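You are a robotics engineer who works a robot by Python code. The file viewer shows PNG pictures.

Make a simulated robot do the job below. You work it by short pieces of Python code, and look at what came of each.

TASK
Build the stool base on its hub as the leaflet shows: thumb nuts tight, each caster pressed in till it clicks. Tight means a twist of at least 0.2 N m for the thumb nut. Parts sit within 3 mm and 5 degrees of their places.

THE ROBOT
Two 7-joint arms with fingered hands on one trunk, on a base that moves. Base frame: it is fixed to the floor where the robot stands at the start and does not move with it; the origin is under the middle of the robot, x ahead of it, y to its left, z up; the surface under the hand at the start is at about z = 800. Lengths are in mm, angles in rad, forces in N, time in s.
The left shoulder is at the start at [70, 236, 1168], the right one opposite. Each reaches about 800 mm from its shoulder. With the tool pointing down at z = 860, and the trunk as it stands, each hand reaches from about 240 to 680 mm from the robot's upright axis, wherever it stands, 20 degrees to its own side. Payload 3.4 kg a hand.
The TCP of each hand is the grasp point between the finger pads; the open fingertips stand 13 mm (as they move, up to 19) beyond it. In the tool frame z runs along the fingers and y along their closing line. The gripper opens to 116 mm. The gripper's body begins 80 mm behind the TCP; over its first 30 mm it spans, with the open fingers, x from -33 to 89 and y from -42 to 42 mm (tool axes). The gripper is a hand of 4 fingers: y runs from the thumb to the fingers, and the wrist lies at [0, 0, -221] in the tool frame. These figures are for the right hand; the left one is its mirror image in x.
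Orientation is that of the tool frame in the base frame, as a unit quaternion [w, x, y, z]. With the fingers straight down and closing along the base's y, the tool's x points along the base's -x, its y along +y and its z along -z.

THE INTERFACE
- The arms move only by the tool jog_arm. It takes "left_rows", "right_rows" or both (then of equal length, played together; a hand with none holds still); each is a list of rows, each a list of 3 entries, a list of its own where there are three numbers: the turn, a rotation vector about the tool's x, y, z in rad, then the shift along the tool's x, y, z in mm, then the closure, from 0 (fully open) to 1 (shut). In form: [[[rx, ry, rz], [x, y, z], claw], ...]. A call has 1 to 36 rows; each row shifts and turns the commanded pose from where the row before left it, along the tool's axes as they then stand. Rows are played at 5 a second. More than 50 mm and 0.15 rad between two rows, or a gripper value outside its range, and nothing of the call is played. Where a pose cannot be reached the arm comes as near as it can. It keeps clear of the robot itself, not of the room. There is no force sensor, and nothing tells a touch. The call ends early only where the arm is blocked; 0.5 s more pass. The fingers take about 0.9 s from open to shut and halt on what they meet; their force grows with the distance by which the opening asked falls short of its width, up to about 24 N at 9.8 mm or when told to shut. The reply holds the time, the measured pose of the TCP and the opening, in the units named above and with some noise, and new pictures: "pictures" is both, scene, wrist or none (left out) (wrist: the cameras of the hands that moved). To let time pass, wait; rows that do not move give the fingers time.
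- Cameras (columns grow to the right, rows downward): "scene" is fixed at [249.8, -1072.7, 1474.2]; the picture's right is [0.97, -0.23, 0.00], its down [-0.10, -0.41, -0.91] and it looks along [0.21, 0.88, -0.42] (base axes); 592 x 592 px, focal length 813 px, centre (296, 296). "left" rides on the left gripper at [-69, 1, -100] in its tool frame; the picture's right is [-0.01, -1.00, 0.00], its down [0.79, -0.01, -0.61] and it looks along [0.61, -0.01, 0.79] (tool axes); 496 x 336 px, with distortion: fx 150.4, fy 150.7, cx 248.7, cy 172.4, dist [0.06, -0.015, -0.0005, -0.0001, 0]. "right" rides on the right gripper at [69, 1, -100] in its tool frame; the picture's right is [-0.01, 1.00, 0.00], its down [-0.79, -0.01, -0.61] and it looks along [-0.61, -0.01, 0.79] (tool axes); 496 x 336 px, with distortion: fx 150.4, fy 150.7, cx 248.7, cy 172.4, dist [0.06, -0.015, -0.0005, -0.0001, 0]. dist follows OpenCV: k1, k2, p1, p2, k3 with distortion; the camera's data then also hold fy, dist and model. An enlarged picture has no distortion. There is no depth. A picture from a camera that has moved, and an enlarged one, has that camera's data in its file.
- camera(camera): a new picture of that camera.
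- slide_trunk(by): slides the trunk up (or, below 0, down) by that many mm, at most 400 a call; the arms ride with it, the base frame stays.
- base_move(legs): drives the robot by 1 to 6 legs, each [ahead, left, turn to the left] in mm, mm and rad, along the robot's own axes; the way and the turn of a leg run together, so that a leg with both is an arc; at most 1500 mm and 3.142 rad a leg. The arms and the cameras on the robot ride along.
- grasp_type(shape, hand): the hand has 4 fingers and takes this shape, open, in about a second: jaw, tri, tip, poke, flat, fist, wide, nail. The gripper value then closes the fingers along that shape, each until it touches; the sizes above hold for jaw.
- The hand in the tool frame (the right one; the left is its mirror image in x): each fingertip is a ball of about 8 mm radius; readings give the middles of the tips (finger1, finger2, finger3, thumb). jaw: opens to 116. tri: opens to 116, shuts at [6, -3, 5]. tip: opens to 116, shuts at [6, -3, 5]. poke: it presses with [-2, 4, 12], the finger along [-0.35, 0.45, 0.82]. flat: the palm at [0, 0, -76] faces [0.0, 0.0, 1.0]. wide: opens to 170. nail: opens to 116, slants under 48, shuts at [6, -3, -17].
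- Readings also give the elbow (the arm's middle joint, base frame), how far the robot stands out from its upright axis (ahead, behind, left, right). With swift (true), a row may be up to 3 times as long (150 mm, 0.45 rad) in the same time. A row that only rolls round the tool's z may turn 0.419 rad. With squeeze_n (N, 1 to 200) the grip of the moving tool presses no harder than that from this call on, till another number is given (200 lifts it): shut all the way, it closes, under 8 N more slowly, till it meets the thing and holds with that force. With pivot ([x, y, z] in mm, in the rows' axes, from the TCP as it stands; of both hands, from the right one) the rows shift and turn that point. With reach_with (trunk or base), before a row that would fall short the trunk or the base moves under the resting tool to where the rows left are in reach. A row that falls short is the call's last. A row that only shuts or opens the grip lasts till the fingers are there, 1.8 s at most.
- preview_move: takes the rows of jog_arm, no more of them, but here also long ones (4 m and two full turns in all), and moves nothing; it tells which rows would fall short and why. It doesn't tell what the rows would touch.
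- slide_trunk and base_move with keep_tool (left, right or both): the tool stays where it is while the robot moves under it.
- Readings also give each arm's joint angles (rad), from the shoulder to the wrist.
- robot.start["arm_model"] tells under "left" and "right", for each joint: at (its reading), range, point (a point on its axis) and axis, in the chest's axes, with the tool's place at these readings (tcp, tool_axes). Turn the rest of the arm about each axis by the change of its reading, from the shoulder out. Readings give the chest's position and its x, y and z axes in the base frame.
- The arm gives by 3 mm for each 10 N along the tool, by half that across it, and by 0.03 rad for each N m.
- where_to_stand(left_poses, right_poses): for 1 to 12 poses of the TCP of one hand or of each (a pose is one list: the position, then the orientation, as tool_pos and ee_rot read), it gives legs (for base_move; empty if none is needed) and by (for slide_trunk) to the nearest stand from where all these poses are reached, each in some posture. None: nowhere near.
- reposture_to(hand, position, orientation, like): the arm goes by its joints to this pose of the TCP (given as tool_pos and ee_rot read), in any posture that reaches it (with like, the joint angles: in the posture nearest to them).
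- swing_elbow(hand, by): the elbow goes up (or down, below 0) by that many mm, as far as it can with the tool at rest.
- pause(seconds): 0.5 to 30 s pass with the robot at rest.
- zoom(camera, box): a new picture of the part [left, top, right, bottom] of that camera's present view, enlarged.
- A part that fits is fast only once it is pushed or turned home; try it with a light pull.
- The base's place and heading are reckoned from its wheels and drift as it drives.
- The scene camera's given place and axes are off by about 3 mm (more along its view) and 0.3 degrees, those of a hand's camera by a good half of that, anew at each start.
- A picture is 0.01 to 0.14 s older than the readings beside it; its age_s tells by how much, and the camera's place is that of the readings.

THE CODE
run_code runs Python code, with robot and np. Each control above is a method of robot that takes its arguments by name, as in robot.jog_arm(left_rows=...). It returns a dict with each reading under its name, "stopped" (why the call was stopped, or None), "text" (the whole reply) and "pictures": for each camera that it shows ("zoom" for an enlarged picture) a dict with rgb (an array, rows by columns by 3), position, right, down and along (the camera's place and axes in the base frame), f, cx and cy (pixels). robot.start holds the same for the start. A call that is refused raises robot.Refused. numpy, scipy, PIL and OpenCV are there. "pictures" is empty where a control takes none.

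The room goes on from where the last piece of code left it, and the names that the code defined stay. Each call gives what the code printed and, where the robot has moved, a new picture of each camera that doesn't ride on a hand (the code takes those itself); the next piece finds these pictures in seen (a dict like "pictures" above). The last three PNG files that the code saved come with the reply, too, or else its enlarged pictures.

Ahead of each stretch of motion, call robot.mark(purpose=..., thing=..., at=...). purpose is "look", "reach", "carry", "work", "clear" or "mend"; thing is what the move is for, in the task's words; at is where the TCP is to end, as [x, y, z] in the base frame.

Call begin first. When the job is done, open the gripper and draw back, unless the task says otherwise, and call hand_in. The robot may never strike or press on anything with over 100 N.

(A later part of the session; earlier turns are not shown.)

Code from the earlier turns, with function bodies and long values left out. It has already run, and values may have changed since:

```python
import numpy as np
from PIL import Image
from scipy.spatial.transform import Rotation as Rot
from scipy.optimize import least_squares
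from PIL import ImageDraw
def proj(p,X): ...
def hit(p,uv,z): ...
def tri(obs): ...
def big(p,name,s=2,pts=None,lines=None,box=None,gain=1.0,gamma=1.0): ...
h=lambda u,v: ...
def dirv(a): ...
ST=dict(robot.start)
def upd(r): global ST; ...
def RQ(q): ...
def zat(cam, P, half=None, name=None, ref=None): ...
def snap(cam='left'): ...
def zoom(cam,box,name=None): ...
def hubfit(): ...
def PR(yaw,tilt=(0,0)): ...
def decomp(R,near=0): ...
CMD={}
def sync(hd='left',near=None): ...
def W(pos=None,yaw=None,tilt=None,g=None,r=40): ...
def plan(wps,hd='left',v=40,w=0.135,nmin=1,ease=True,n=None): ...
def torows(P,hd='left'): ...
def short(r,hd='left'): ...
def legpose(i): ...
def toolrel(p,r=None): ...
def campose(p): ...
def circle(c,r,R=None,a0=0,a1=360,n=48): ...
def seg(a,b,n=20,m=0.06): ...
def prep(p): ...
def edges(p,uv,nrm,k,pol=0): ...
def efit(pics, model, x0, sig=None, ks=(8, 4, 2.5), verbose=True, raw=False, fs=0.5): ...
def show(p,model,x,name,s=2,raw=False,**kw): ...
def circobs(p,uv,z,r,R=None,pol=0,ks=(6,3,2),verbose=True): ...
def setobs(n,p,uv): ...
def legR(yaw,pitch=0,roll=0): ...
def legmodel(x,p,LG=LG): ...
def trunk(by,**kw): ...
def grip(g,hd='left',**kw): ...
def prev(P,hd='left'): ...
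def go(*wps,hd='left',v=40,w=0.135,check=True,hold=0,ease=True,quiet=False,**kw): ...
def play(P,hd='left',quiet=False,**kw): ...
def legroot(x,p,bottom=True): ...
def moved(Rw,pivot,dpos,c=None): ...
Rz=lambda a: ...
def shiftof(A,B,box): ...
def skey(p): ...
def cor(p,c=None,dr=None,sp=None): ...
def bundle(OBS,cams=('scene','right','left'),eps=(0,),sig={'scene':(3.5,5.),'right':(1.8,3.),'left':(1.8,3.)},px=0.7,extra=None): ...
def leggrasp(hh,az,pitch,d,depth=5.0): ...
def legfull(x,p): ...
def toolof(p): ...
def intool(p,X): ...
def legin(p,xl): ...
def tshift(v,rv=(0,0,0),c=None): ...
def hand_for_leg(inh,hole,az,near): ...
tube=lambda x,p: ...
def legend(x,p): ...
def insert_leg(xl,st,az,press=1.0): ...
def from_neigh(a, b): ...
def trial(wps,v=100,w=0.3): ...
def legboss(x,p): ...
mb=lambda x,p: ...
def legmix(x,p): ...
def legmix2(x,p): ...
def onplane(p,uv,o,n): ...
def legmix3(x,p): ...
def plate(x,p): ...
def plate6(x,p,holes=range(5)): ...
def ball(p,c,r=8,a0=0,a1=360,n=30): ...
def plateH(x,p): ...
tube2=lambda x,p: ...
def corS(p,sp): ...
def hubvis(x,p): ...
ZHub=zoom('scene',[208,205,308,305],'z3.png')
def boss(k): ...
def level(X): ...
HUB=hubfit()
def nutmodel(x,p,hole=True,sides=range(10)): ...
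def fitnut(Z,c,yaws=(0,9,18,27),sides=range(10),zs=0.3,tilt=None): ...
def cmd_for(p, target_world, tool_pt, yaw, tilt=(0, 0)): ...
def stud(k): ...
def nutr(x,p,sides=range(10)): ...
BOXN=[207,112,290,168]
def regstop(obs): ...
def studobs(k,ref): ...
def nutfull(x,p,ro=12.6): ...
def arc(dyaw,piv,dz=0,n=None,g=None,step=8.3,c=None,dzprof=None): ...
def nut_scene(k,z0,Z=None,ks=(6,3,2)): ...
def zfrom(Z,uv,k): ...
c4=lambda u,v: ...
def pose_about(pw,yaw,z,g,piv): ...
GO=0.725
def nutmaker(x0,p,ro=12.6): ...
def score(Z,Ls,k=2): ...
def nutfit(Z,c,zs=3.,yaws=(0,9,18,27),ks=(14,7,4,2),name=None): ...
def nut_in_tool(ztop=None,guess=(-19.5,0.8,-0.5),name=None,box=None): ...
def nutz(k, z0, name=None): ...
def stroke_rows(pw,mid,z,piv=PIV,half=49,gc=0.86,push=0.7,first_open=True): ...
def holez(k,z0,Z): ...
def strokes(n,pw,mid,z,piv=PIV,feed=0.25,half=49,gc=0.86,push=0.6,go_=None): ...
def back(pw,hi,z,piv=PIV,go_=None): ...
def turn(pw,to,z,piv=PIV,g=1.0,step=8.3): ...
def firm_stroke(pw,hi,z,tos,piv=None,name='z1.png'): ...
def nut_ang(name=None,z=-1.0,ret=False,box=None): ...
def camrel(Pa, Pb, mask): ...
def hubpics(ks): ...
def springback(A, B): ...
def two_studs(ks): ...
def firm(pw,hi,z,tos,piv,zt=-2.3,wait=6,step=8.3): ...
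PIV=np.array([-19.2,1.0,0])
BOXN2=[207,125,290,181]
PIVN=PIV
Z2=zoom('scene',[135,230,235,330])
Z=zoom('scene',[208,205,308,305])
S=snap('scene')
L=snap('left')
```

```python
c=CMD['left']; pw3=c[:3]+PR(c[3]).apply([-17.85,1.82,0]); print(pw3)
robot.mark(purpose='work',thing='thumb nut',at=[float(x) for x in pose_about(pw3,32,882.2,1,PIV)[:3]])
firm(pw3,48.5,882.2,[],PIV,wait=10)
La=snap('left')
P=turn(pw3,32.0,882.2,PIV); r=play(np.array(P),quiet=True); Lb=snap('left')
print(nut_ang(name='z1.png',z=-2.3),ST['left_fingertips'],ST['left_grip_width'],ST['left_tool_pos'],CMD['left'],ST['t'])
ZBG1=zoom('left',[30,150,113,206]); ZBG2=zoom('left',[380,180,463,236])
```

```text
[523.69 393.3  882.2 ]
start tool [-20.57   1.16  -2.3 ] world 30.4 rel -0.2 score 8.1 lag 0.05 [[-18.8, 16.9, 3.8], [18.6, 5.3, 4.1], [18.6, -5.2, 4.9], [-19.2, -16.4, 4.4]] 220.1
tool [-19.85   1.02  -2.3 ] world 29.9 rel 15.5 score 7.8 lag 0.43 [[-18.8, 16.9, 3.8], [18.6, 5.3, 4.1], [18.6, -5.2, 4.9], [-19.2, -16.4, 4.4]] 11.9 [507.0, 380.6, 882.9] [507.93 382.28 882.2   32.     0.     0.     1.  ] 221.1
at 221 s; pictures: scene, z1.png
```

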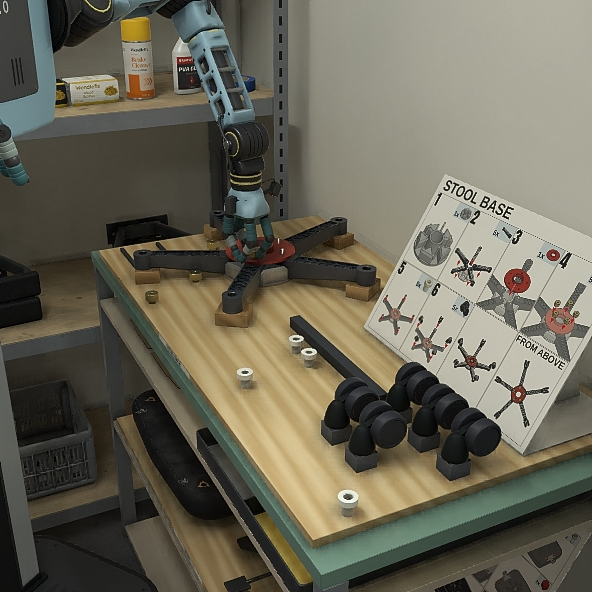

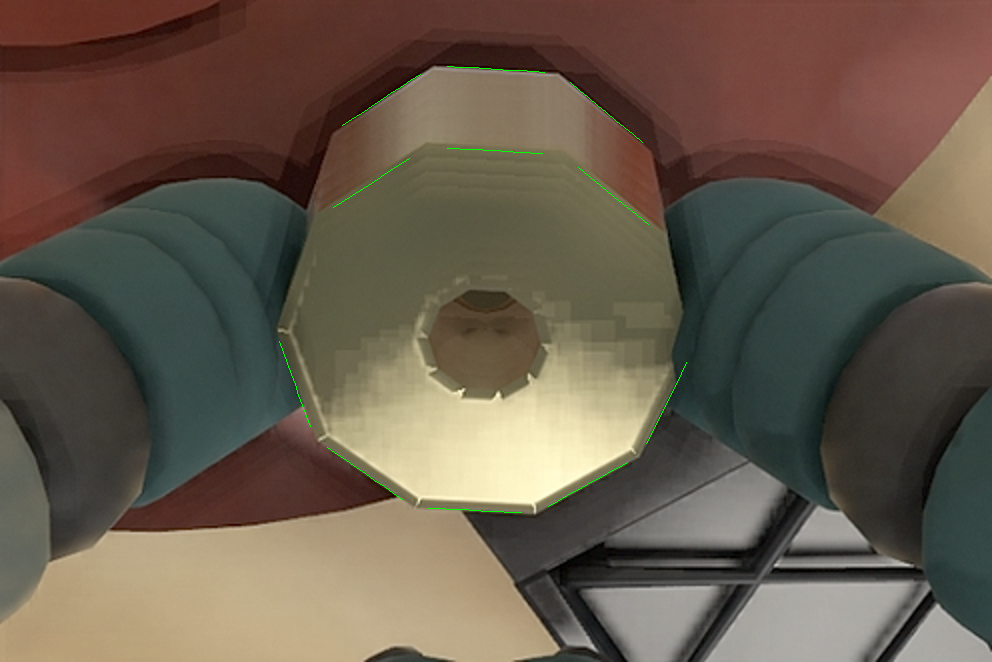

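```python
def bgrot(A,B):
    # rotation of the hand (deg about vertical) between two wide pictures is found from enlarged far patches
    out=[]
    for a,b in zip(A,B):
        H,Wd=a['rgb'].shape[:2]
        out.append(shiftof(a['rgb'],b['rgb'],(30,30,Wd-30,H-30)))
    return np.array(out)
BGB=[[30,150,113,206],[380,180,463,236],[20,225,103,281],[270,10,353,66],[70,0,153,56]]
def bg(): return [zoom('left',b) for b in BGB]
A0=bg(); A1=bg(); print(bgrot(A0,A1).round(2))
upd(robot.pause(seconds=1.0)); A2=bg(); print('after pause',bgrot(A0,A2).round(2), nut_ang(z=-2.3))
r=grip(GO); A3=bg(); print('after open',bgrot(A2,A3).round(2), nut_ang(z=-2.3))
im=Image.new('RGB',(A0[0]['rgb'].shape[1]*3,A0[0]['rgb'].shape[0]*2))
for i,a in enumerate(A3): im.paste(Image.fromarray(a['rgb']),((i%3)*a['rgb'].shape[1],(i//3)*a['rgb'].shape[0]))
im.save('z1.png')
```

```text
[[ 0.01  0.  ]
 [ 0.02  0.  ]
 [ 0.   -0.  ]
 [ 0.   -0.01]
 [ 0.   -0.  ]]
after pause [[-4.33 -1.86]
 [-5.59  1.57]
 [-5.63 -1.12]
 [ 0.7   2.17]
 [-0.22 -2.94]] tool [-19.91   0.96  -2.3 ] world 30.1 rel 15.7 score 7.9 lag 0.42
t 223.3 pos [506.9, 381.1, 882.8] w 31.6 q [0.478, 1.737, -1.515, 1.911, -1.847, 0.555, 0.066] elbow [409.0, 504.1, 1367.0] stopped None
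[[-18.9, 23.9, 5.0], [19.3, 23.8, 5.6], [18.5, -23.8, 4.6], [-18.2, -24.8, 4.5]]
after open [[ -5.66 -10.32]
 [ -7.98   3.27]
 [ -5.76 -10.09]
 [  2.98  -1.43]
 [ -2.54 -13.35]] tool [-19.53   0.75  -2.3 ] world 29.9 rel 15.9 score 8.2 lag 0.07
at 223 s; pictures: scene, z1.png
```

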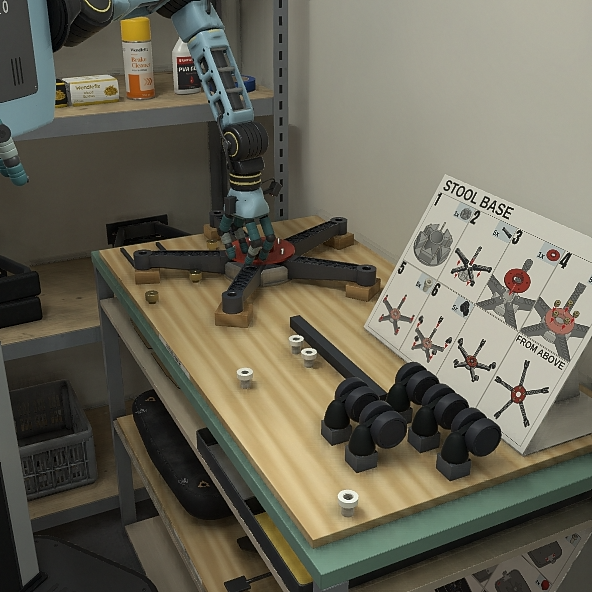

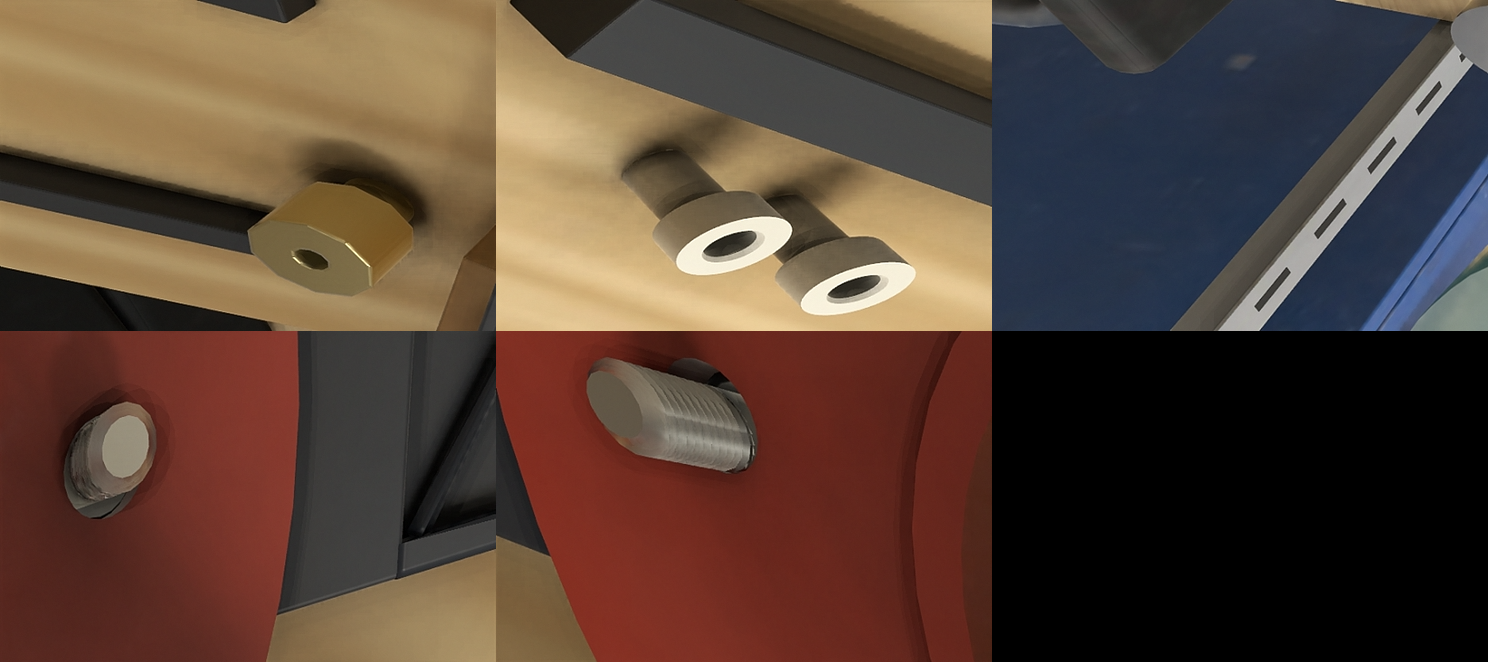

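```python
def cammove(A,B,zs):
    sh=bgrot(A,B); X=[]
    for a,z in zip(A,zs):
        ca=cor(a); uv=[a['rgb'].shape[1]/2,a['rgb'].shape[0]/2]
        X.append(hit(ca,uv,z))
    def res(x):
        r=[]
        for a,s_,Xi in zip(A,sh,X):
            ca=cor(a); t,_=toolof(a); Rw=Rot.from_rotvec(np.radians(x[3:]))
            Xm=Rw.inv().apply(Xi-t-x[:3])+t
            r.append(proj(ca,Xm)[0]-proj(ca,Xi)[0]+s_)
        return np.concatenate(r)
    s=least_squares(res,np.zeros(6)); return s.x.round(3),np.abs(s.fun).max().round(2)
zs=[826,828,500,868,868]
print(cammove(A0,A2,zs)); print(cammove(A2,A3,zs)); print(cammove(A0,A3,zs))
print([decomp(toolof(a[0])[1],32)[0] for a in (A0,A2,A3)],[toolof(a[0])[0] for a in (A0,A2,A3)])
```

```text
(array([-0.11,  0.07, -0.02,  0.05,  0.  , -0.18]), np.float64(0.45))
(array([ 0.06,  0.48, -0.18,  0.01, -0.26, -0.4 ]), np.float64(0.73))
(array([ 0.1 ,  0.57, -0.26,  0.  , -0.14, -0.39]), np.float64(9.35))
[np.float64(32.43007565035606), np.float64(32.4244004335809), np.float64(32.074926879037946)] [array([505.66, 379.62, 884.31]), array([505.54, 379.67, 884.3 ]), array([505.63, 380.5 , 884.46])]
at 223 s; pictures: none, as the robot has not moved
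```

```python
n3=np.array([407.3,422.5,834.6])
hov=pose_about(n3+[1.5,1.5,0],84,888,GO,PIV)
robot.mark(purpose='reach',thing='thumb nut',at=[float(hov[0]),float(hov[1]),834.0])
c=CMD['left']
wps=[W([c[0],c[1],922],r=22),W([hov[0],hov[1],922],yaw=84,r=25),W(hov[:3])]
go(*wps,v=35,hold=1)
L=snap('left'); big(L,'l.png',2)
Zn=zat('left',n3[None],ref=L); big(Zn,'z1.png',2,gamma=0.7)
Zh=zoom('scene',[208,205,308,305]); big(cor(Zh),'z2.png',2,pts=[stud(k) for k in range(5)],gamma=0.7)
```

```text
t 225.8 pos [406.1, 403.7, 888.5] w 31.5 q [0.634, 1.873, -1.901, 2.19, -2.403, 0.476, 1.431] elbow [378.0, 523.8, 1391.6] stopped None
at 226 s; pictures: scene, l.png, z1.png, z2.png
```

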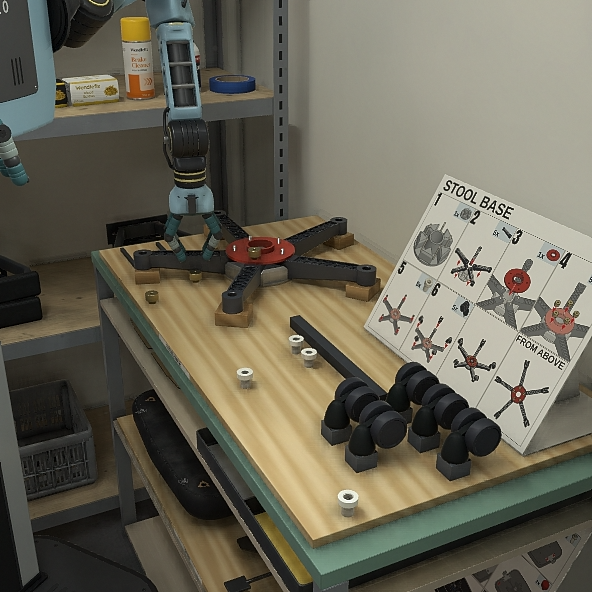

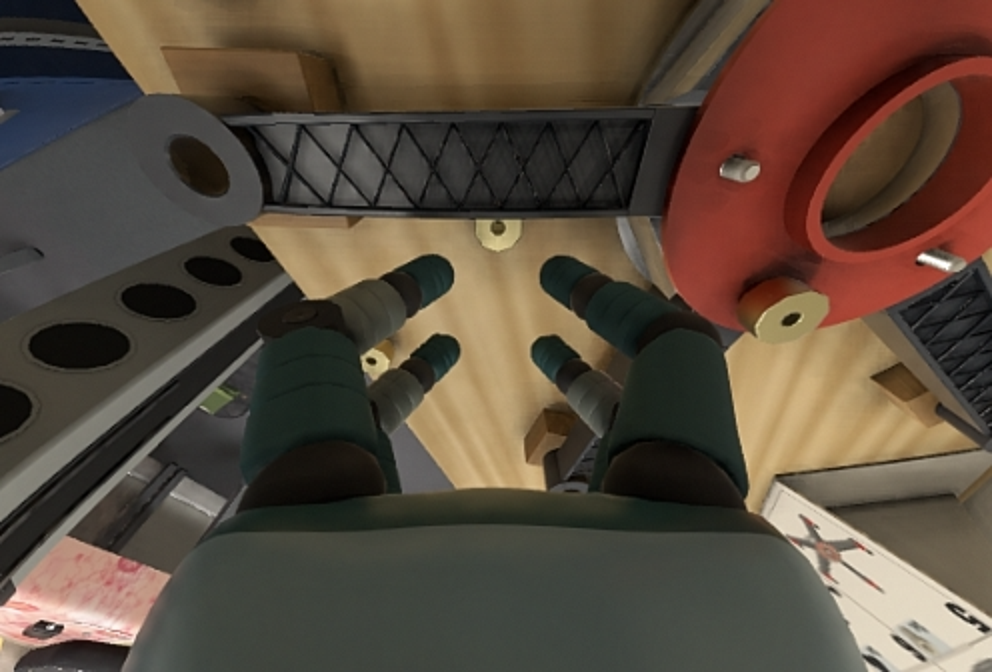

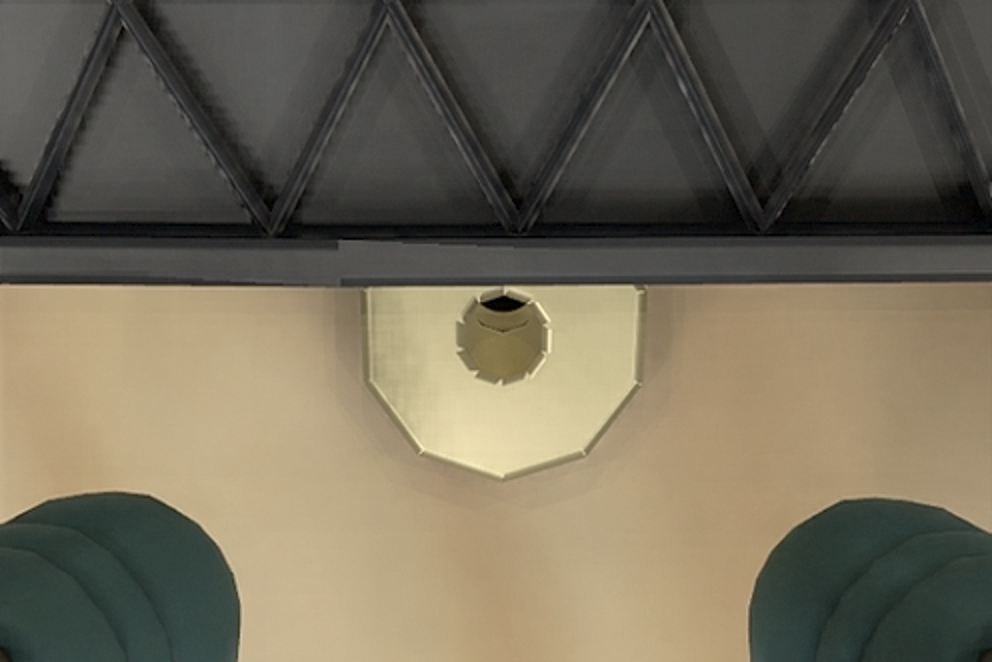

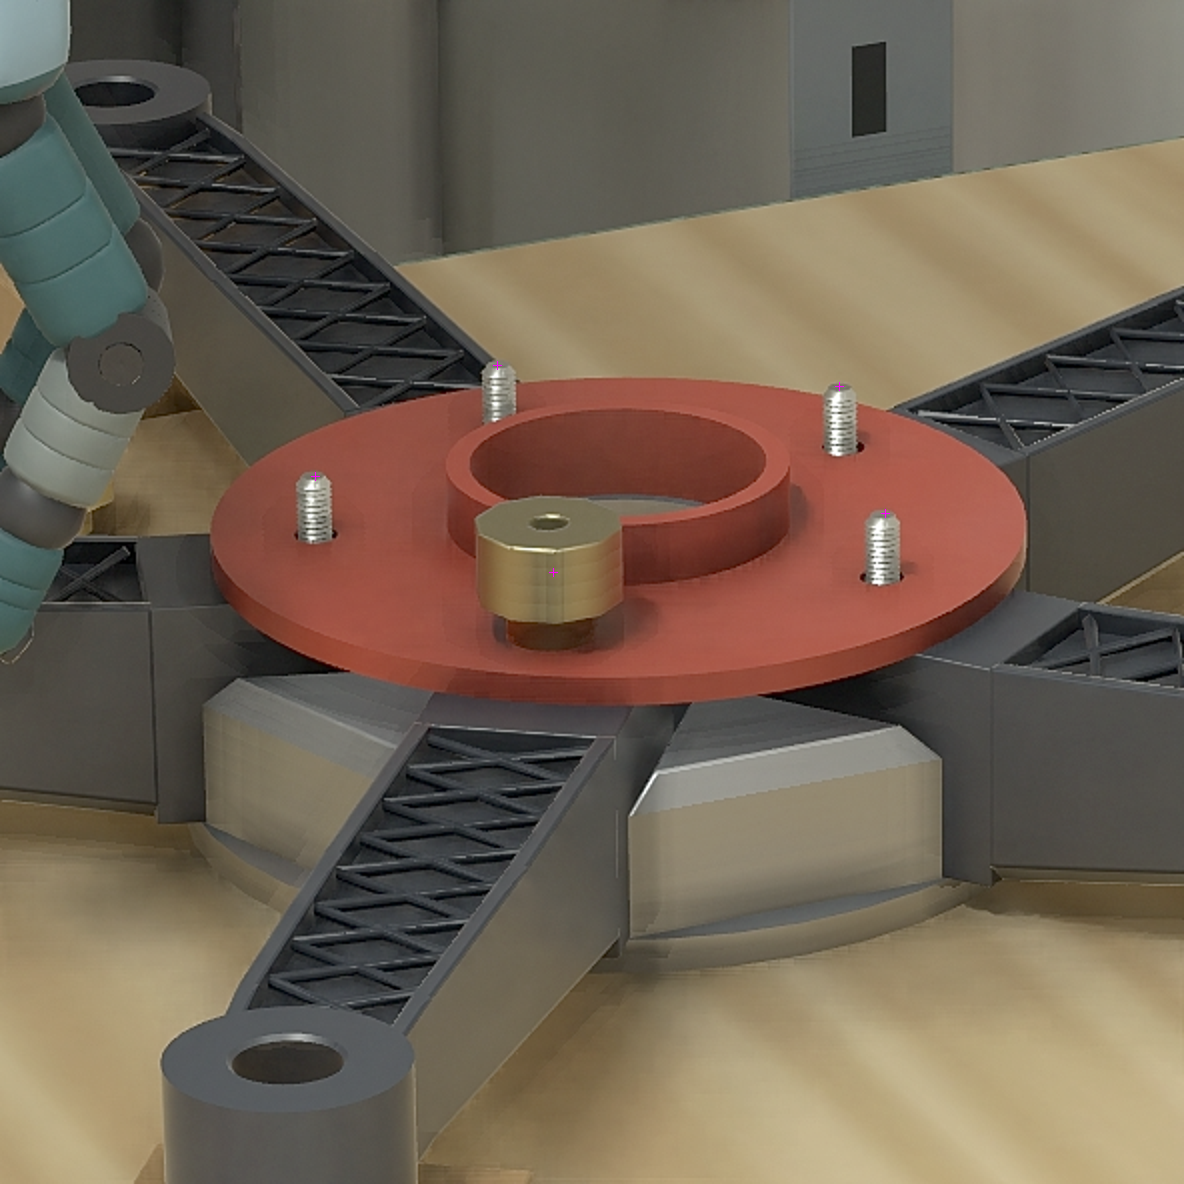

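```python
def topm(x,p):
    R=legR(x[3]); Ls=[R.apply(circle((0,0,0),3.3,n=20))+x[:3]]
    for i in range(10):
        a=(x[3]+36*i-264+180)%360-180
        if abs(a)<60: Ls.append(R.apply(seg(12.6*dirv(36*i-18)-[0,0,.5],12.6*dirv(36*i+18)-[0,0,.5],9,.12))+x[:3])
        elif abs(a)<100:
            A,B=12.6*dirv(36*i-18)-[0,0,.5],12.6*dirv(36*i+18)-[0,0,.5]
            if a>0: Ls.append(R.apply(seg(A,(A+B)/2,6,.12))+x[:3])
            else: Ls.append(R.apply(seg((A+B)/2,B,6,.12))+x[:3])
    return Ls
c0=hit(cor(Zn),h(503,335),834.6); print(c0)
xn=efit([Zn],topm,[c0[0],c0[1],834.6,174%36],sig=[3,3,1.5,10],ks=(5,3,2))
show(Zn,topm,xn,'z1.png',gamma=0.7)
print('nut tool',intool(Zn,xn[:3]),xn)
for z in (858,860,862):
    e=hit(cor(Zn),[h(100,284),h(900,288)],z); print(z,[intool(Zn,a) for a in e])
# scene stud tips
Zs=zoom('scene',[208,205,308,305])
for k,uv in ((0,(840,388)),(1,(498,367)),(2,(314,476)),(4,(884,515))):
    m=lambda x,p:[circle([x[0],x[1],876.5],2.0,a0=0,a1=160,n=12)]
    print(k,hit(cor(Zs),h(*uv),876.5)-stud(k), proj(cor(Zs),stud(k)))
print(shiftof(ZHub['rgb'],Zs['rgb'],(400,180,460,310)),shiftof(ZHub['rgb'],Zs['rgb'],(130,220,190,290)),shiftof(ZHub['rgb'],Zs['rgb'],(220,170,280,215)))
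```

```text
[408.06 421.63 834.6 ]
fit [407.78 418.92 826.5   30.04] n 71 med 0.28 inl 0.72
nut tool [-18.87  -0.02  63.87] [407.78 418.92 826.5   30.04]
858 [array([-31.64,  28.51,  32.37]), array([-31.97, -27.91,  32.39])]
860 [array([-32.17,  28.09,  30.37]), array([-32.5 , -27.49,  30.39])]
862 [array([-32.71,  27.67,  28.37]), array([-33.03, -27.06,  28.39])]
0 [-0.04 -0.62  0.  ] [[419.45 193.13]]
1 [-0.12 -0.98  0.  ] [[248.54 182.26]]
2 [-0.15  0.27  0.  ] [[157.33 237.99]]
4 [-0.32 -0.47  0.  ] [[442.36 256.67]]
[ 0.76 -0.98] [0.63 0.3 ] [-0.42 -0.24]
at 226 s; pictures: z1.png
```

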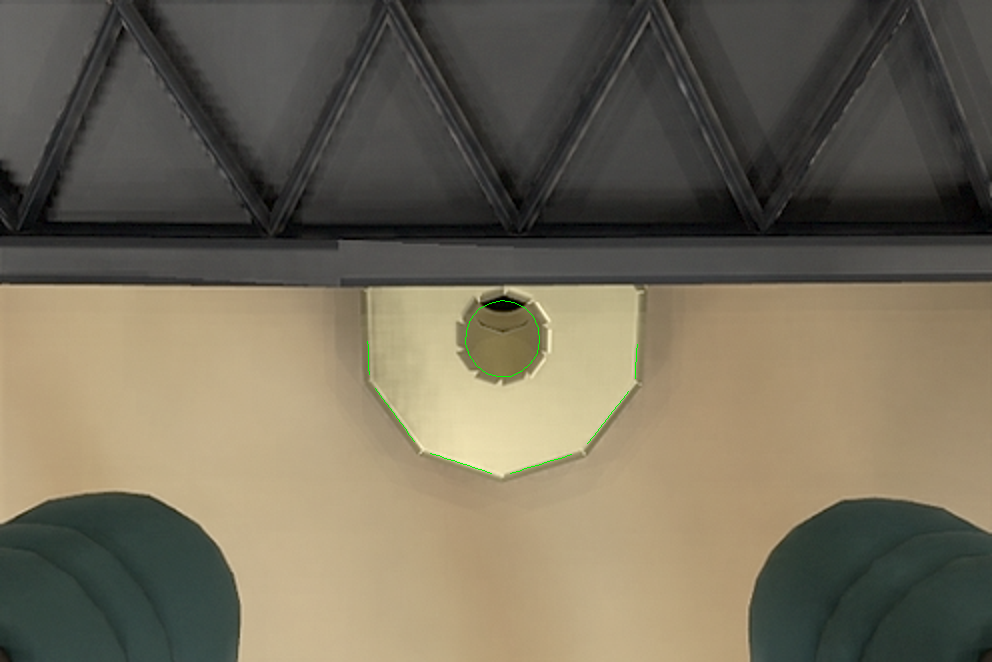

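```python
n3=hit(cor(Zn),h(503,335),834.6); print(intool(Zn,n3))
Zq=zat('scene',n3[None]); u,v=proj(cor(Zq),n3)[0].astype(int)
big(cor(Zq),'z1.png',s=3,box=(u-180,v-200,u+180,v+140),gamma=0.6,lines=[circle(n3,3.3)])
print(hit(cor(Zq),[u,v],834.6))
```

```text
[-21.6   -0.02  55.77]
[407.93 421.86 834.6 ]
at 226 s; pictures: z1.png
```

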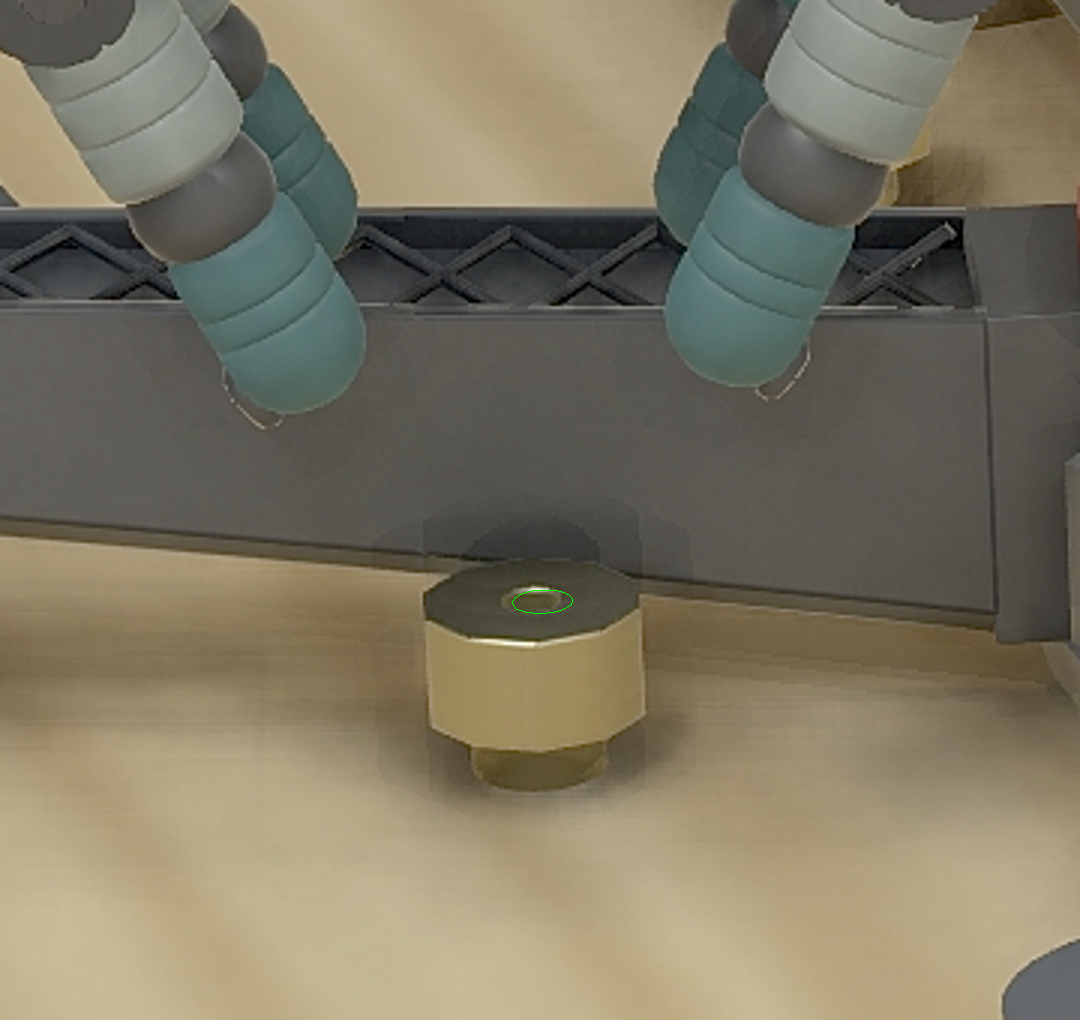

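```python
cp=lambda X,Y:np.array([u-180+(X+.5)/3-.5,v-200+(Y+.5)/3-.5])
for z in (856,858,860,862,864):
    a=hit(cor(Zq),[cp(400,311),cp(640,314)],z); b=hit(cor(Zn),[h(400,285),h(640,286)],z)
    print(z,[intool(Zn,q).round(1) for q in a],[intool(Zn,q).round(1) for q in b])
print(tri([(cor(Zq),cp(536,599)),(cor(Zn),h(503,335))]))
print(intool(Zn,tri([(cor(Zq),cp(536,599)),(cor(Zn),h(503,335))])[0]))
# lower edge of wall at the nut
for z in (832,834,836,838): print(z,intool(Zn,hit(cor(Zq),cp(660,581),z)).round(1),intool(Zn,hit(cor(Zq),cp(400,553),z)).round(1))
```

```text
856 [array([-57.1,  13.6,  34.4]), array([-52.4, -13.2,  34.4])] [array([-31.3,   7.5,  34.4]), array([-31.4,  -9.7,  34.4])]
858 [array([-52.1,  13.6,  32.4]), array([-47.4, -13. ,  32.4])] [array([-31.8,   7.4,  32.4]), array([-31.9,  -9.6,  32.4])]
860 [array([-47.1,  13.6,  30.4]), array([-42.5, -12.9,  30.4])] [array([-32.3,   7.3,  30.4]), array([-32.4,  -9.4,  30.4])]
862 [array([-42.1,  13.7,  28.4]), array([-37.5, -12.8,  28.4])] [array([-32.9,   7.1,  28.4]), array([-33. ,  -9.3,  28.4])]
864 [array([-37.2,  13.7,  26.4]), array([-32.5, -12.6,  26.4])] [array([-33.4,   7. ,  26.4]), array([-33.5,  -9.1,  26.4])]
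(array([407.72, 421.76, 834.92]), [0.35, 0.35])
[-21.7    0.33  55.45]
832 [-31.8 -13.4  58.4] [-44.   15.2  58.4]
834 [-27.1 -13.3  56.4] [-39.2  15.2  56.4]
836 [-22.3 -13.1  54.4] [-34.5  15.3  54.4]
838 [-17.6 -13.   52.4] [-29.7  15.3  52.4]
at 226 s; pictures: none, as the robot has not moved
```

```python
pos,yaw,t=tshift([-2.0,-0.85,55.6]); print(pos)
robot.mark(purpose='reach',thing='thumb nut',at=[float(x) for x in pos])
go(W(pos),v=22,hold=1)
Zn2=zoom('left',BOXN); big(Zn2,'z1.png',2,gamma=0.7)
Zq2=zat('scene',n3[None]); big(cor(Zq2),'z2.png',s=3,box=(u-180,v-200,u+180,v+140),gamma=0.6)
print(ST['left_fingertips'])
```

```text
[408.84 406.7  832.4 ]
t 227.3 pos [408.9, 404.7, 833.3] w 31.5 q [0.656, 1.665, -2.004, 1.997, -2.562, 0.412, 1.632] elbow [404.9, 506.9, 1342.2] stopped None
[[-19.2, 24.5, 3.9], [19.3, 23.8, 5.6], [18.5, -23.8, 4.6], [-18.7, -24.0, 4.6]]
at 227 s; pictures: scene, z1.png, z2.png
```

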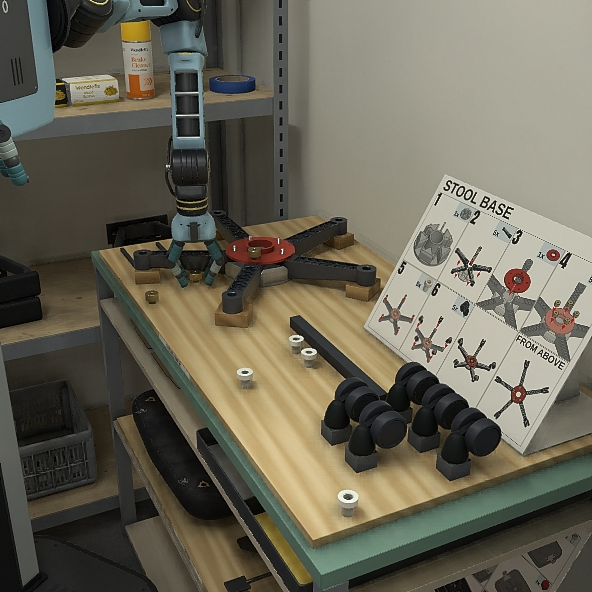

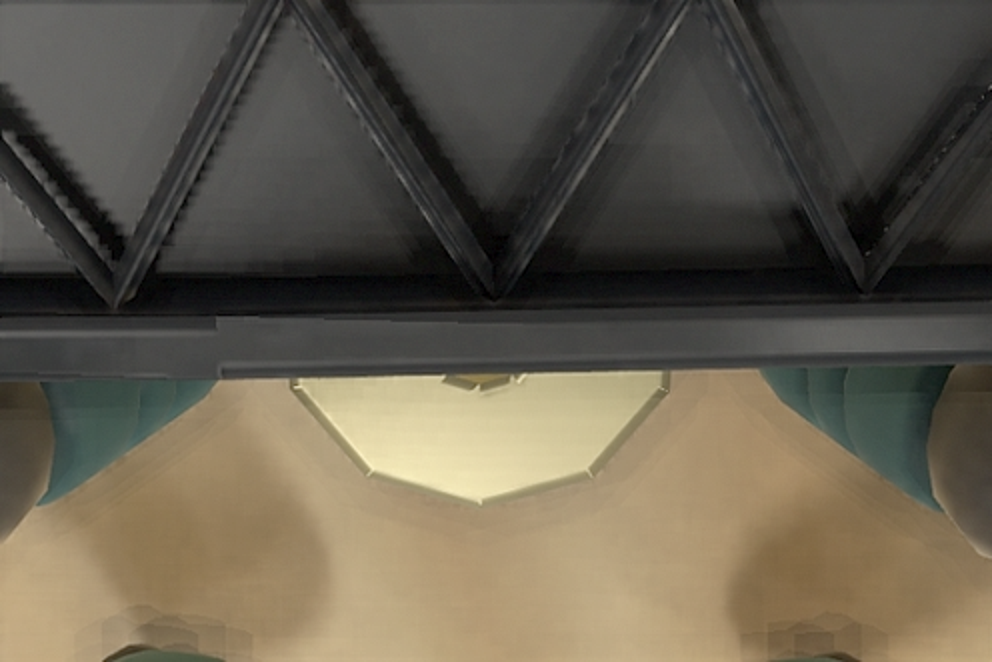

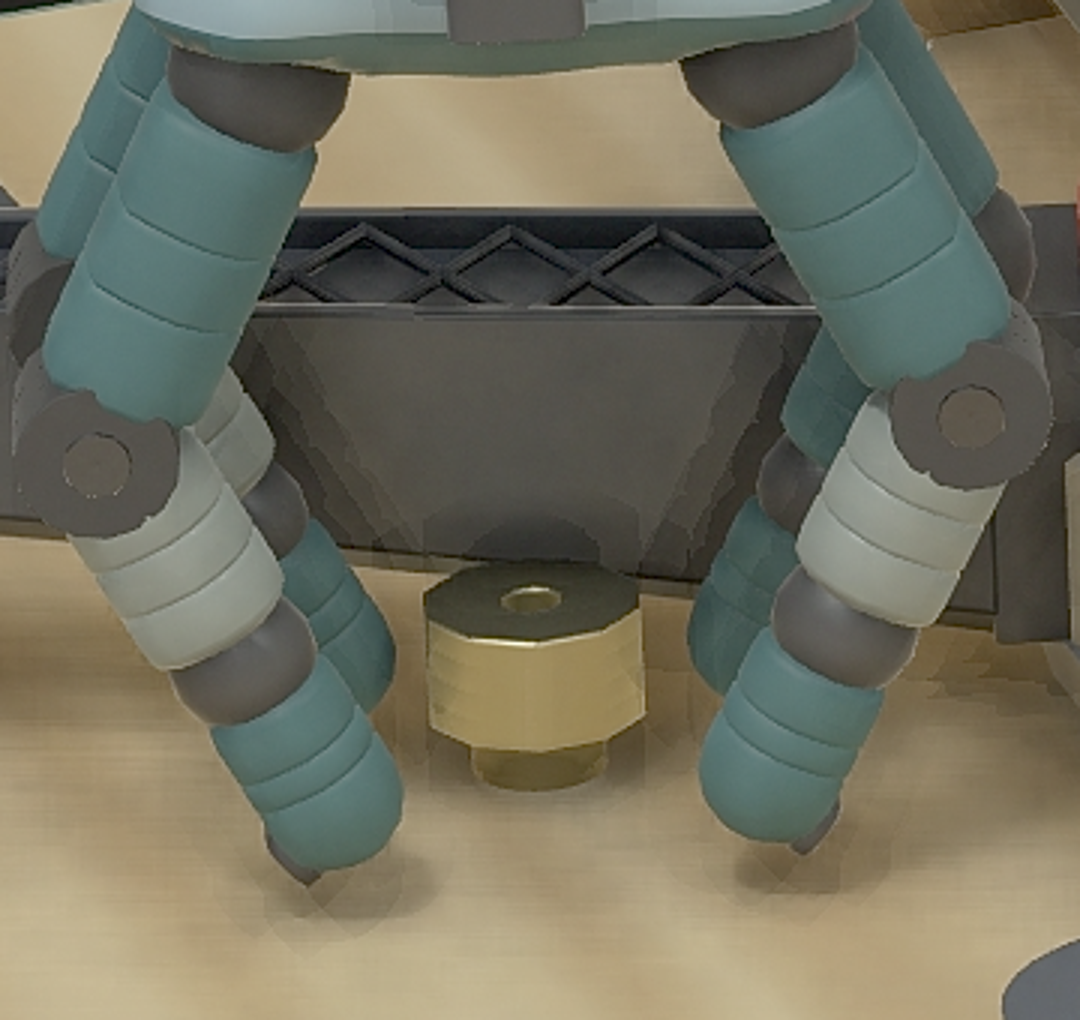

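```python
a,R=toolof(Zn2); 
for ztool in (-1,0,1):
    zz=a[2]-ztool-0.5
    P3=np.array([intool(Zn2,q) for q in hit(cor(Zn2),[h(291,387),h(367,476),h(481,505),h(593,477),h(670,391)],zz)])
    A_=np.c_[2*P3[:,:2],np.ones(5)]; s_=np.linalg.lstsq(A_,(P3[:,:2]**2).sum(1),rcond=None)[0]; print(ztool,s_[:2],np.sqrt(s_[2]+s_[0]**2+s_[1]**2))
print(a)
```

```text
-1 [-19.85   1.27] 12.422027174207155
0 [-19.37   1.28] 12.545498394100477
1 [-18.9    1.29] 12.66896961399384
[406.56 402.71 836.07]
at 227 s; pictures: none, as the robot has not moved
```

```python
HUB[0]-=0.15; HUB[1]-=0.4
grip(0.87)
s2=stud(2); tgt=pose_about(s2+[1.5,2.5,0],40,900.5,0.87,PIV); print(s2,tgt)
robot.mark(purpose='carry',thing='thumb nut',at=[float(tgt[0]),float(tgt[1]),887.0])
c=CMD['left']; away=PR(c[3]).apply([4.0,0,0])
wps=[W(c[:3]+away+[0,0,1.5],r=2),W(c[:3]+away*1.6+[0,0,45],r=20),W([c[0]+away[0]*1.6+12,c[1]+away[1]*1.6+4,912],yaw=78,r=20),W([tgt[0],tgt[1],910],yaw=41,r=8),W(tgt[:3],yaw=40)]
P=plan(wps,v=28); P=np.r_[np.array([np.r_[c[:3]+away*0.8+[0,0,1],c[3:]]]),P[0:],P[-1:]]
print(P[:5].round(1)); print(prev(P))
```

```text
t 228.8 pos [408.8, 404.6, 833.1] w 17.6 q [0.656, 1.665, -2.005, 1.997, -2.566, 0.412, 1.634] elbow [404.9, 506.9, 1342.2] stopped None
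[[-19.1, 18.2, 4.0], [19.0, 6.4, 1.1], [18.9, -8.3, 1.2], [-18.5, -16.9, 3.5]]
[491.31 442.47 876.5 ] [478.74 431.86 900.5   40.     0.     0.     0.87]
[[408.5 403.5 833.4  84.    0.    0.    0.9]
 [408.4 402.2 842.7  84.    0.    0.    0.9]
 [408.7 401.1 868.   83.8   0.    0.    0.9]
 [413.5 402.1 892.8  81.3   0.    0.    0.9]
 [424.8 406.6 908.5  75.    0.    0.    0.9]]
every row is in reach
at 229 s; pictures: scene
```

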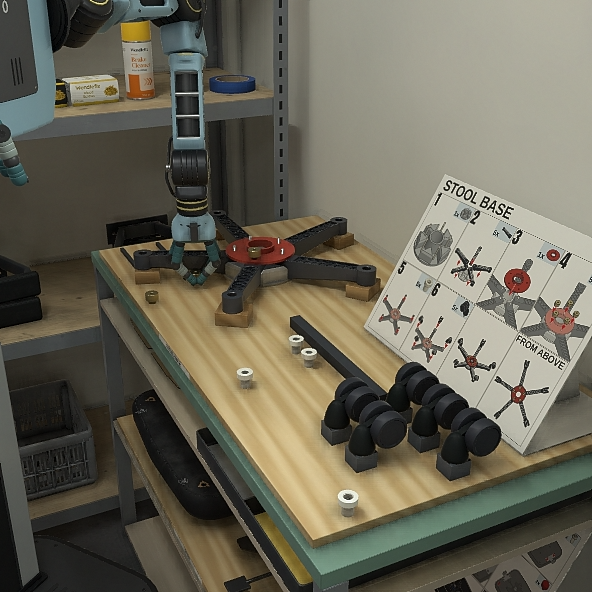

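```python
play(P)
L=snap('left'); big(L,'l.png',2)
print(nut_in_tool(name='z1.png'))
Zs=zoom('scene',[195,195,295,295]); big(cor(Zs),'z2.png',2,pts=[stud(k) for k in range(5)],gamma=0.7)
```

```text
t 231.5 pos [476.1, 430.6, 901.1] w 16.5 q [0.447, 1.883, -1.618, 1.988, -1.833, 0.419, 0.145] elbow [389.0, 512.4, 1403.9] stopped None
(array([-19.68,   1.64,   2.33]), np.float64(22.4), np.float64(0.2), 7.4, np.float64(40.2))
at 232 s; pictures: scene, l.png, z1.png, z2.png
```

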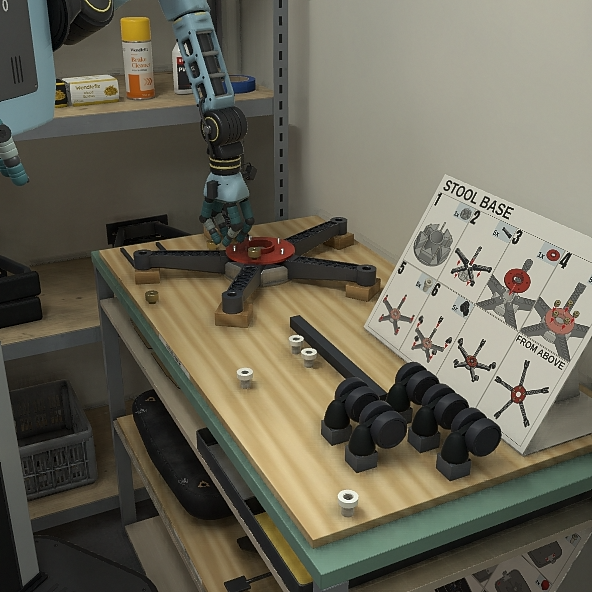

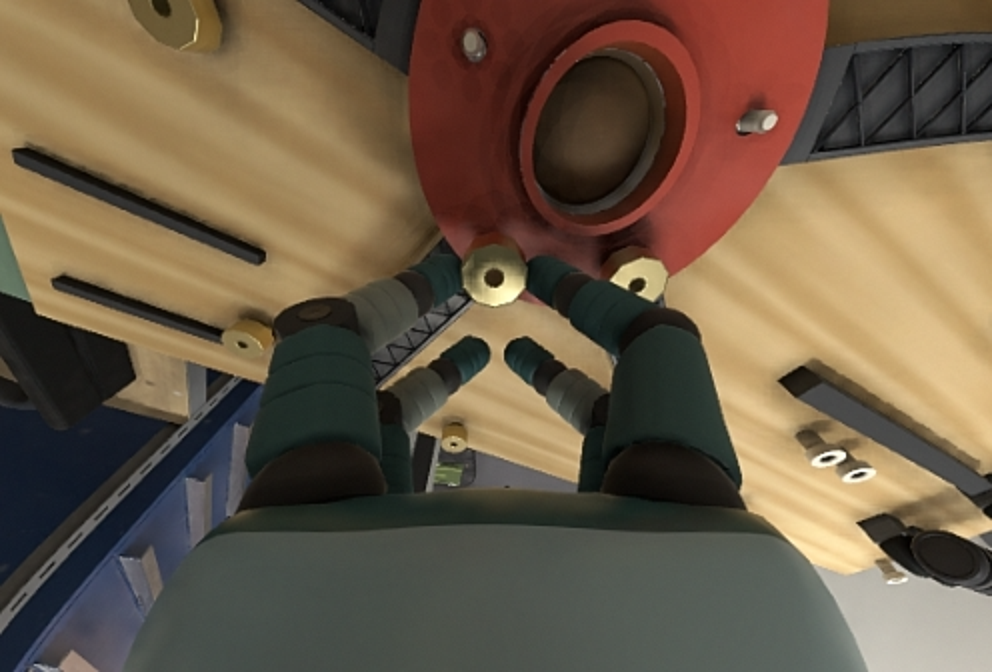

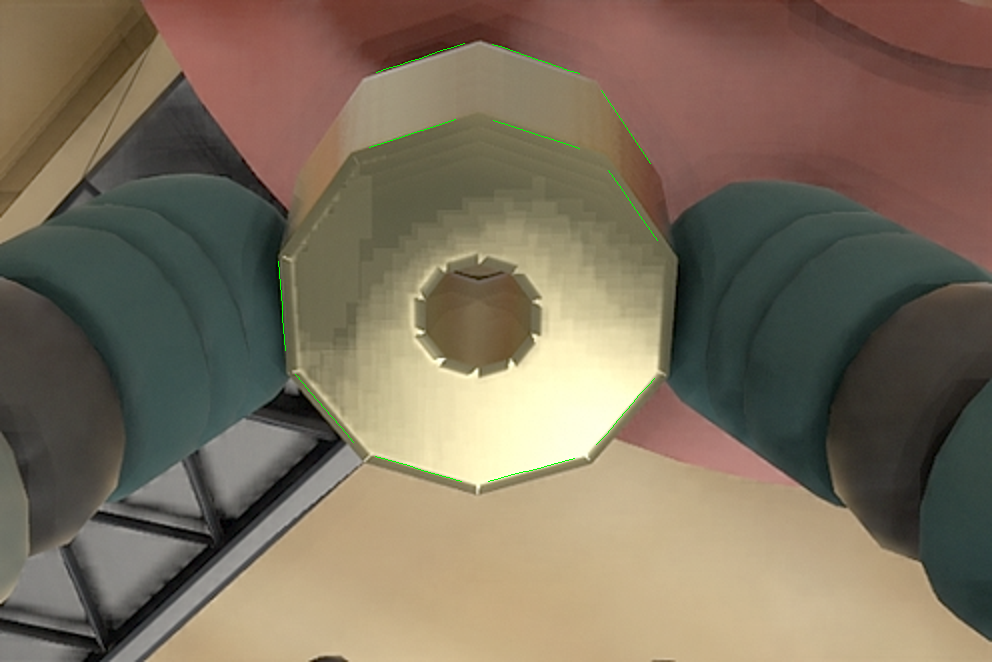

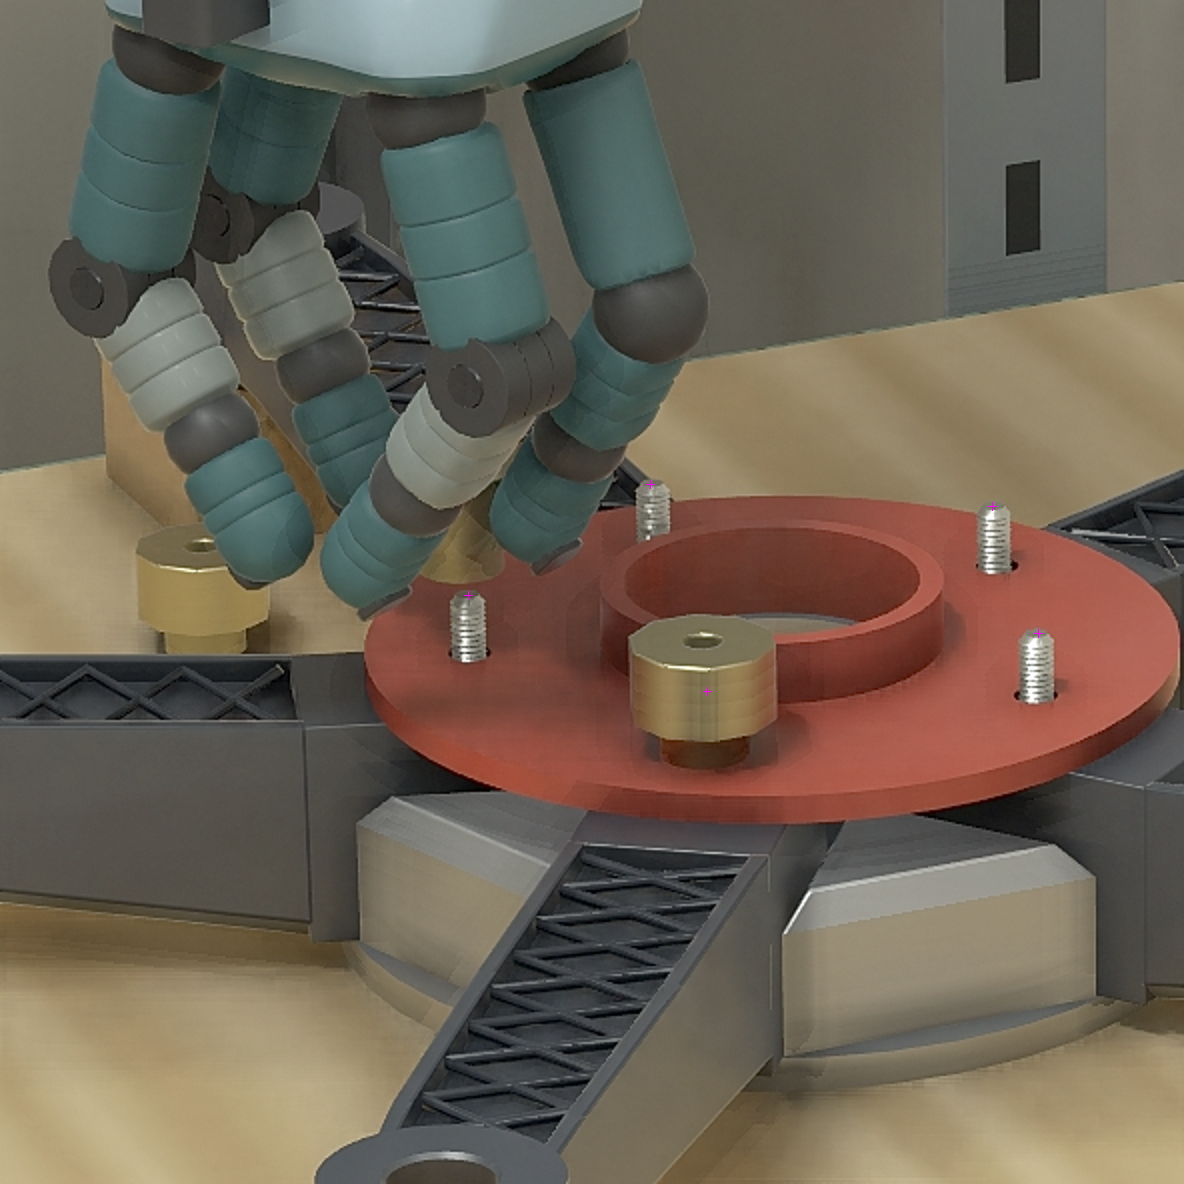

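```python
o1=studobs(1,L); o4=studobs(4,L)
n3p=np.r_[stud(3)[:2],885.6]; Z3=zat('left',n3p[None],ref=L)
uv3=circobs(Z3,proj(cor(Z3),n3p)[0],885.6,3.3,ks=(8,4,2))
im=Image.new('RGB',(496*3,336))
for i,(Z,uv) in enumerate([o1[:2],o4[:2],(Z3,uv3)]):
    a=Image.fromarray(Z['rgb']); d=ImageDraw.Draw(a); d.ellipse([uv[0]-2,uv[1]-2,uv[0]+2,uv[1]+2],outline=(0,255,0)); im.paste(a,(496*i,0))
im.save('z1.png')
regstop([o1,o4,(Z3,uv3,n3p)])
ZN=zoom('left',BOXN); a,R=toolof(ZN); print('tool',a,CMD['left'][:3]-a)
uvh=circobs(ZN,h(478,316),a[2]-0.3,3.3,ks=(4,2))
for zt in (-1,0,1,2):
    X=hit(cor(ZN),uvh,a[2]-zt); print(zt,X,X-stud(2),intool(ZN,X))
X=hit(cor(ZN),uvh,a[2]-0.0)
uu,vv=proj(cor(Zs),stud(2)+[0,0,8])[0].astype(int)
big(cor(Zs),'z2.png',6,box=(uu-70,vv-70,uu+70,vv+60),gamma=0.7,lines=[circle(X-[0,0,20],7.3,a0=170,a1=350),circle(stud(2),2)])
```

```text
stud 1 [-0.21  0.23] score 2.6
stud 4 [-0.06  1.19] score 8.0
fit [521.46 391.23   3.43] n 48 med 0.6 inl 0.56
stop [ 0.65  0.7  -0.76 -0.62 -4.27  1.82] res 6.684996178334984
tool [475.97 430.05 903.79] [ 2.77  1.81 -3.29]
fit [490.57 444.18   3.87] n 48 med 0.34 inl 0.71
-1 [491.04 444.55 904.79] [-0.27  2.08 28.29] [-20.87   1.43  -0.95]
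0 [490.68 444.26 903.79] [-0.63  1.79 27.29] [-20.4    1.44   0.05]
1 [490.31 443.98 902.79] [-1.    1.51 26.29] [-19.94   1.45   1.05]
2 [489.94 443.69 901.79] [-1.36  1.22 25.29] [-19.47   1.46   2.05]
at 232 s; pictures: z1.png, z2.png
```

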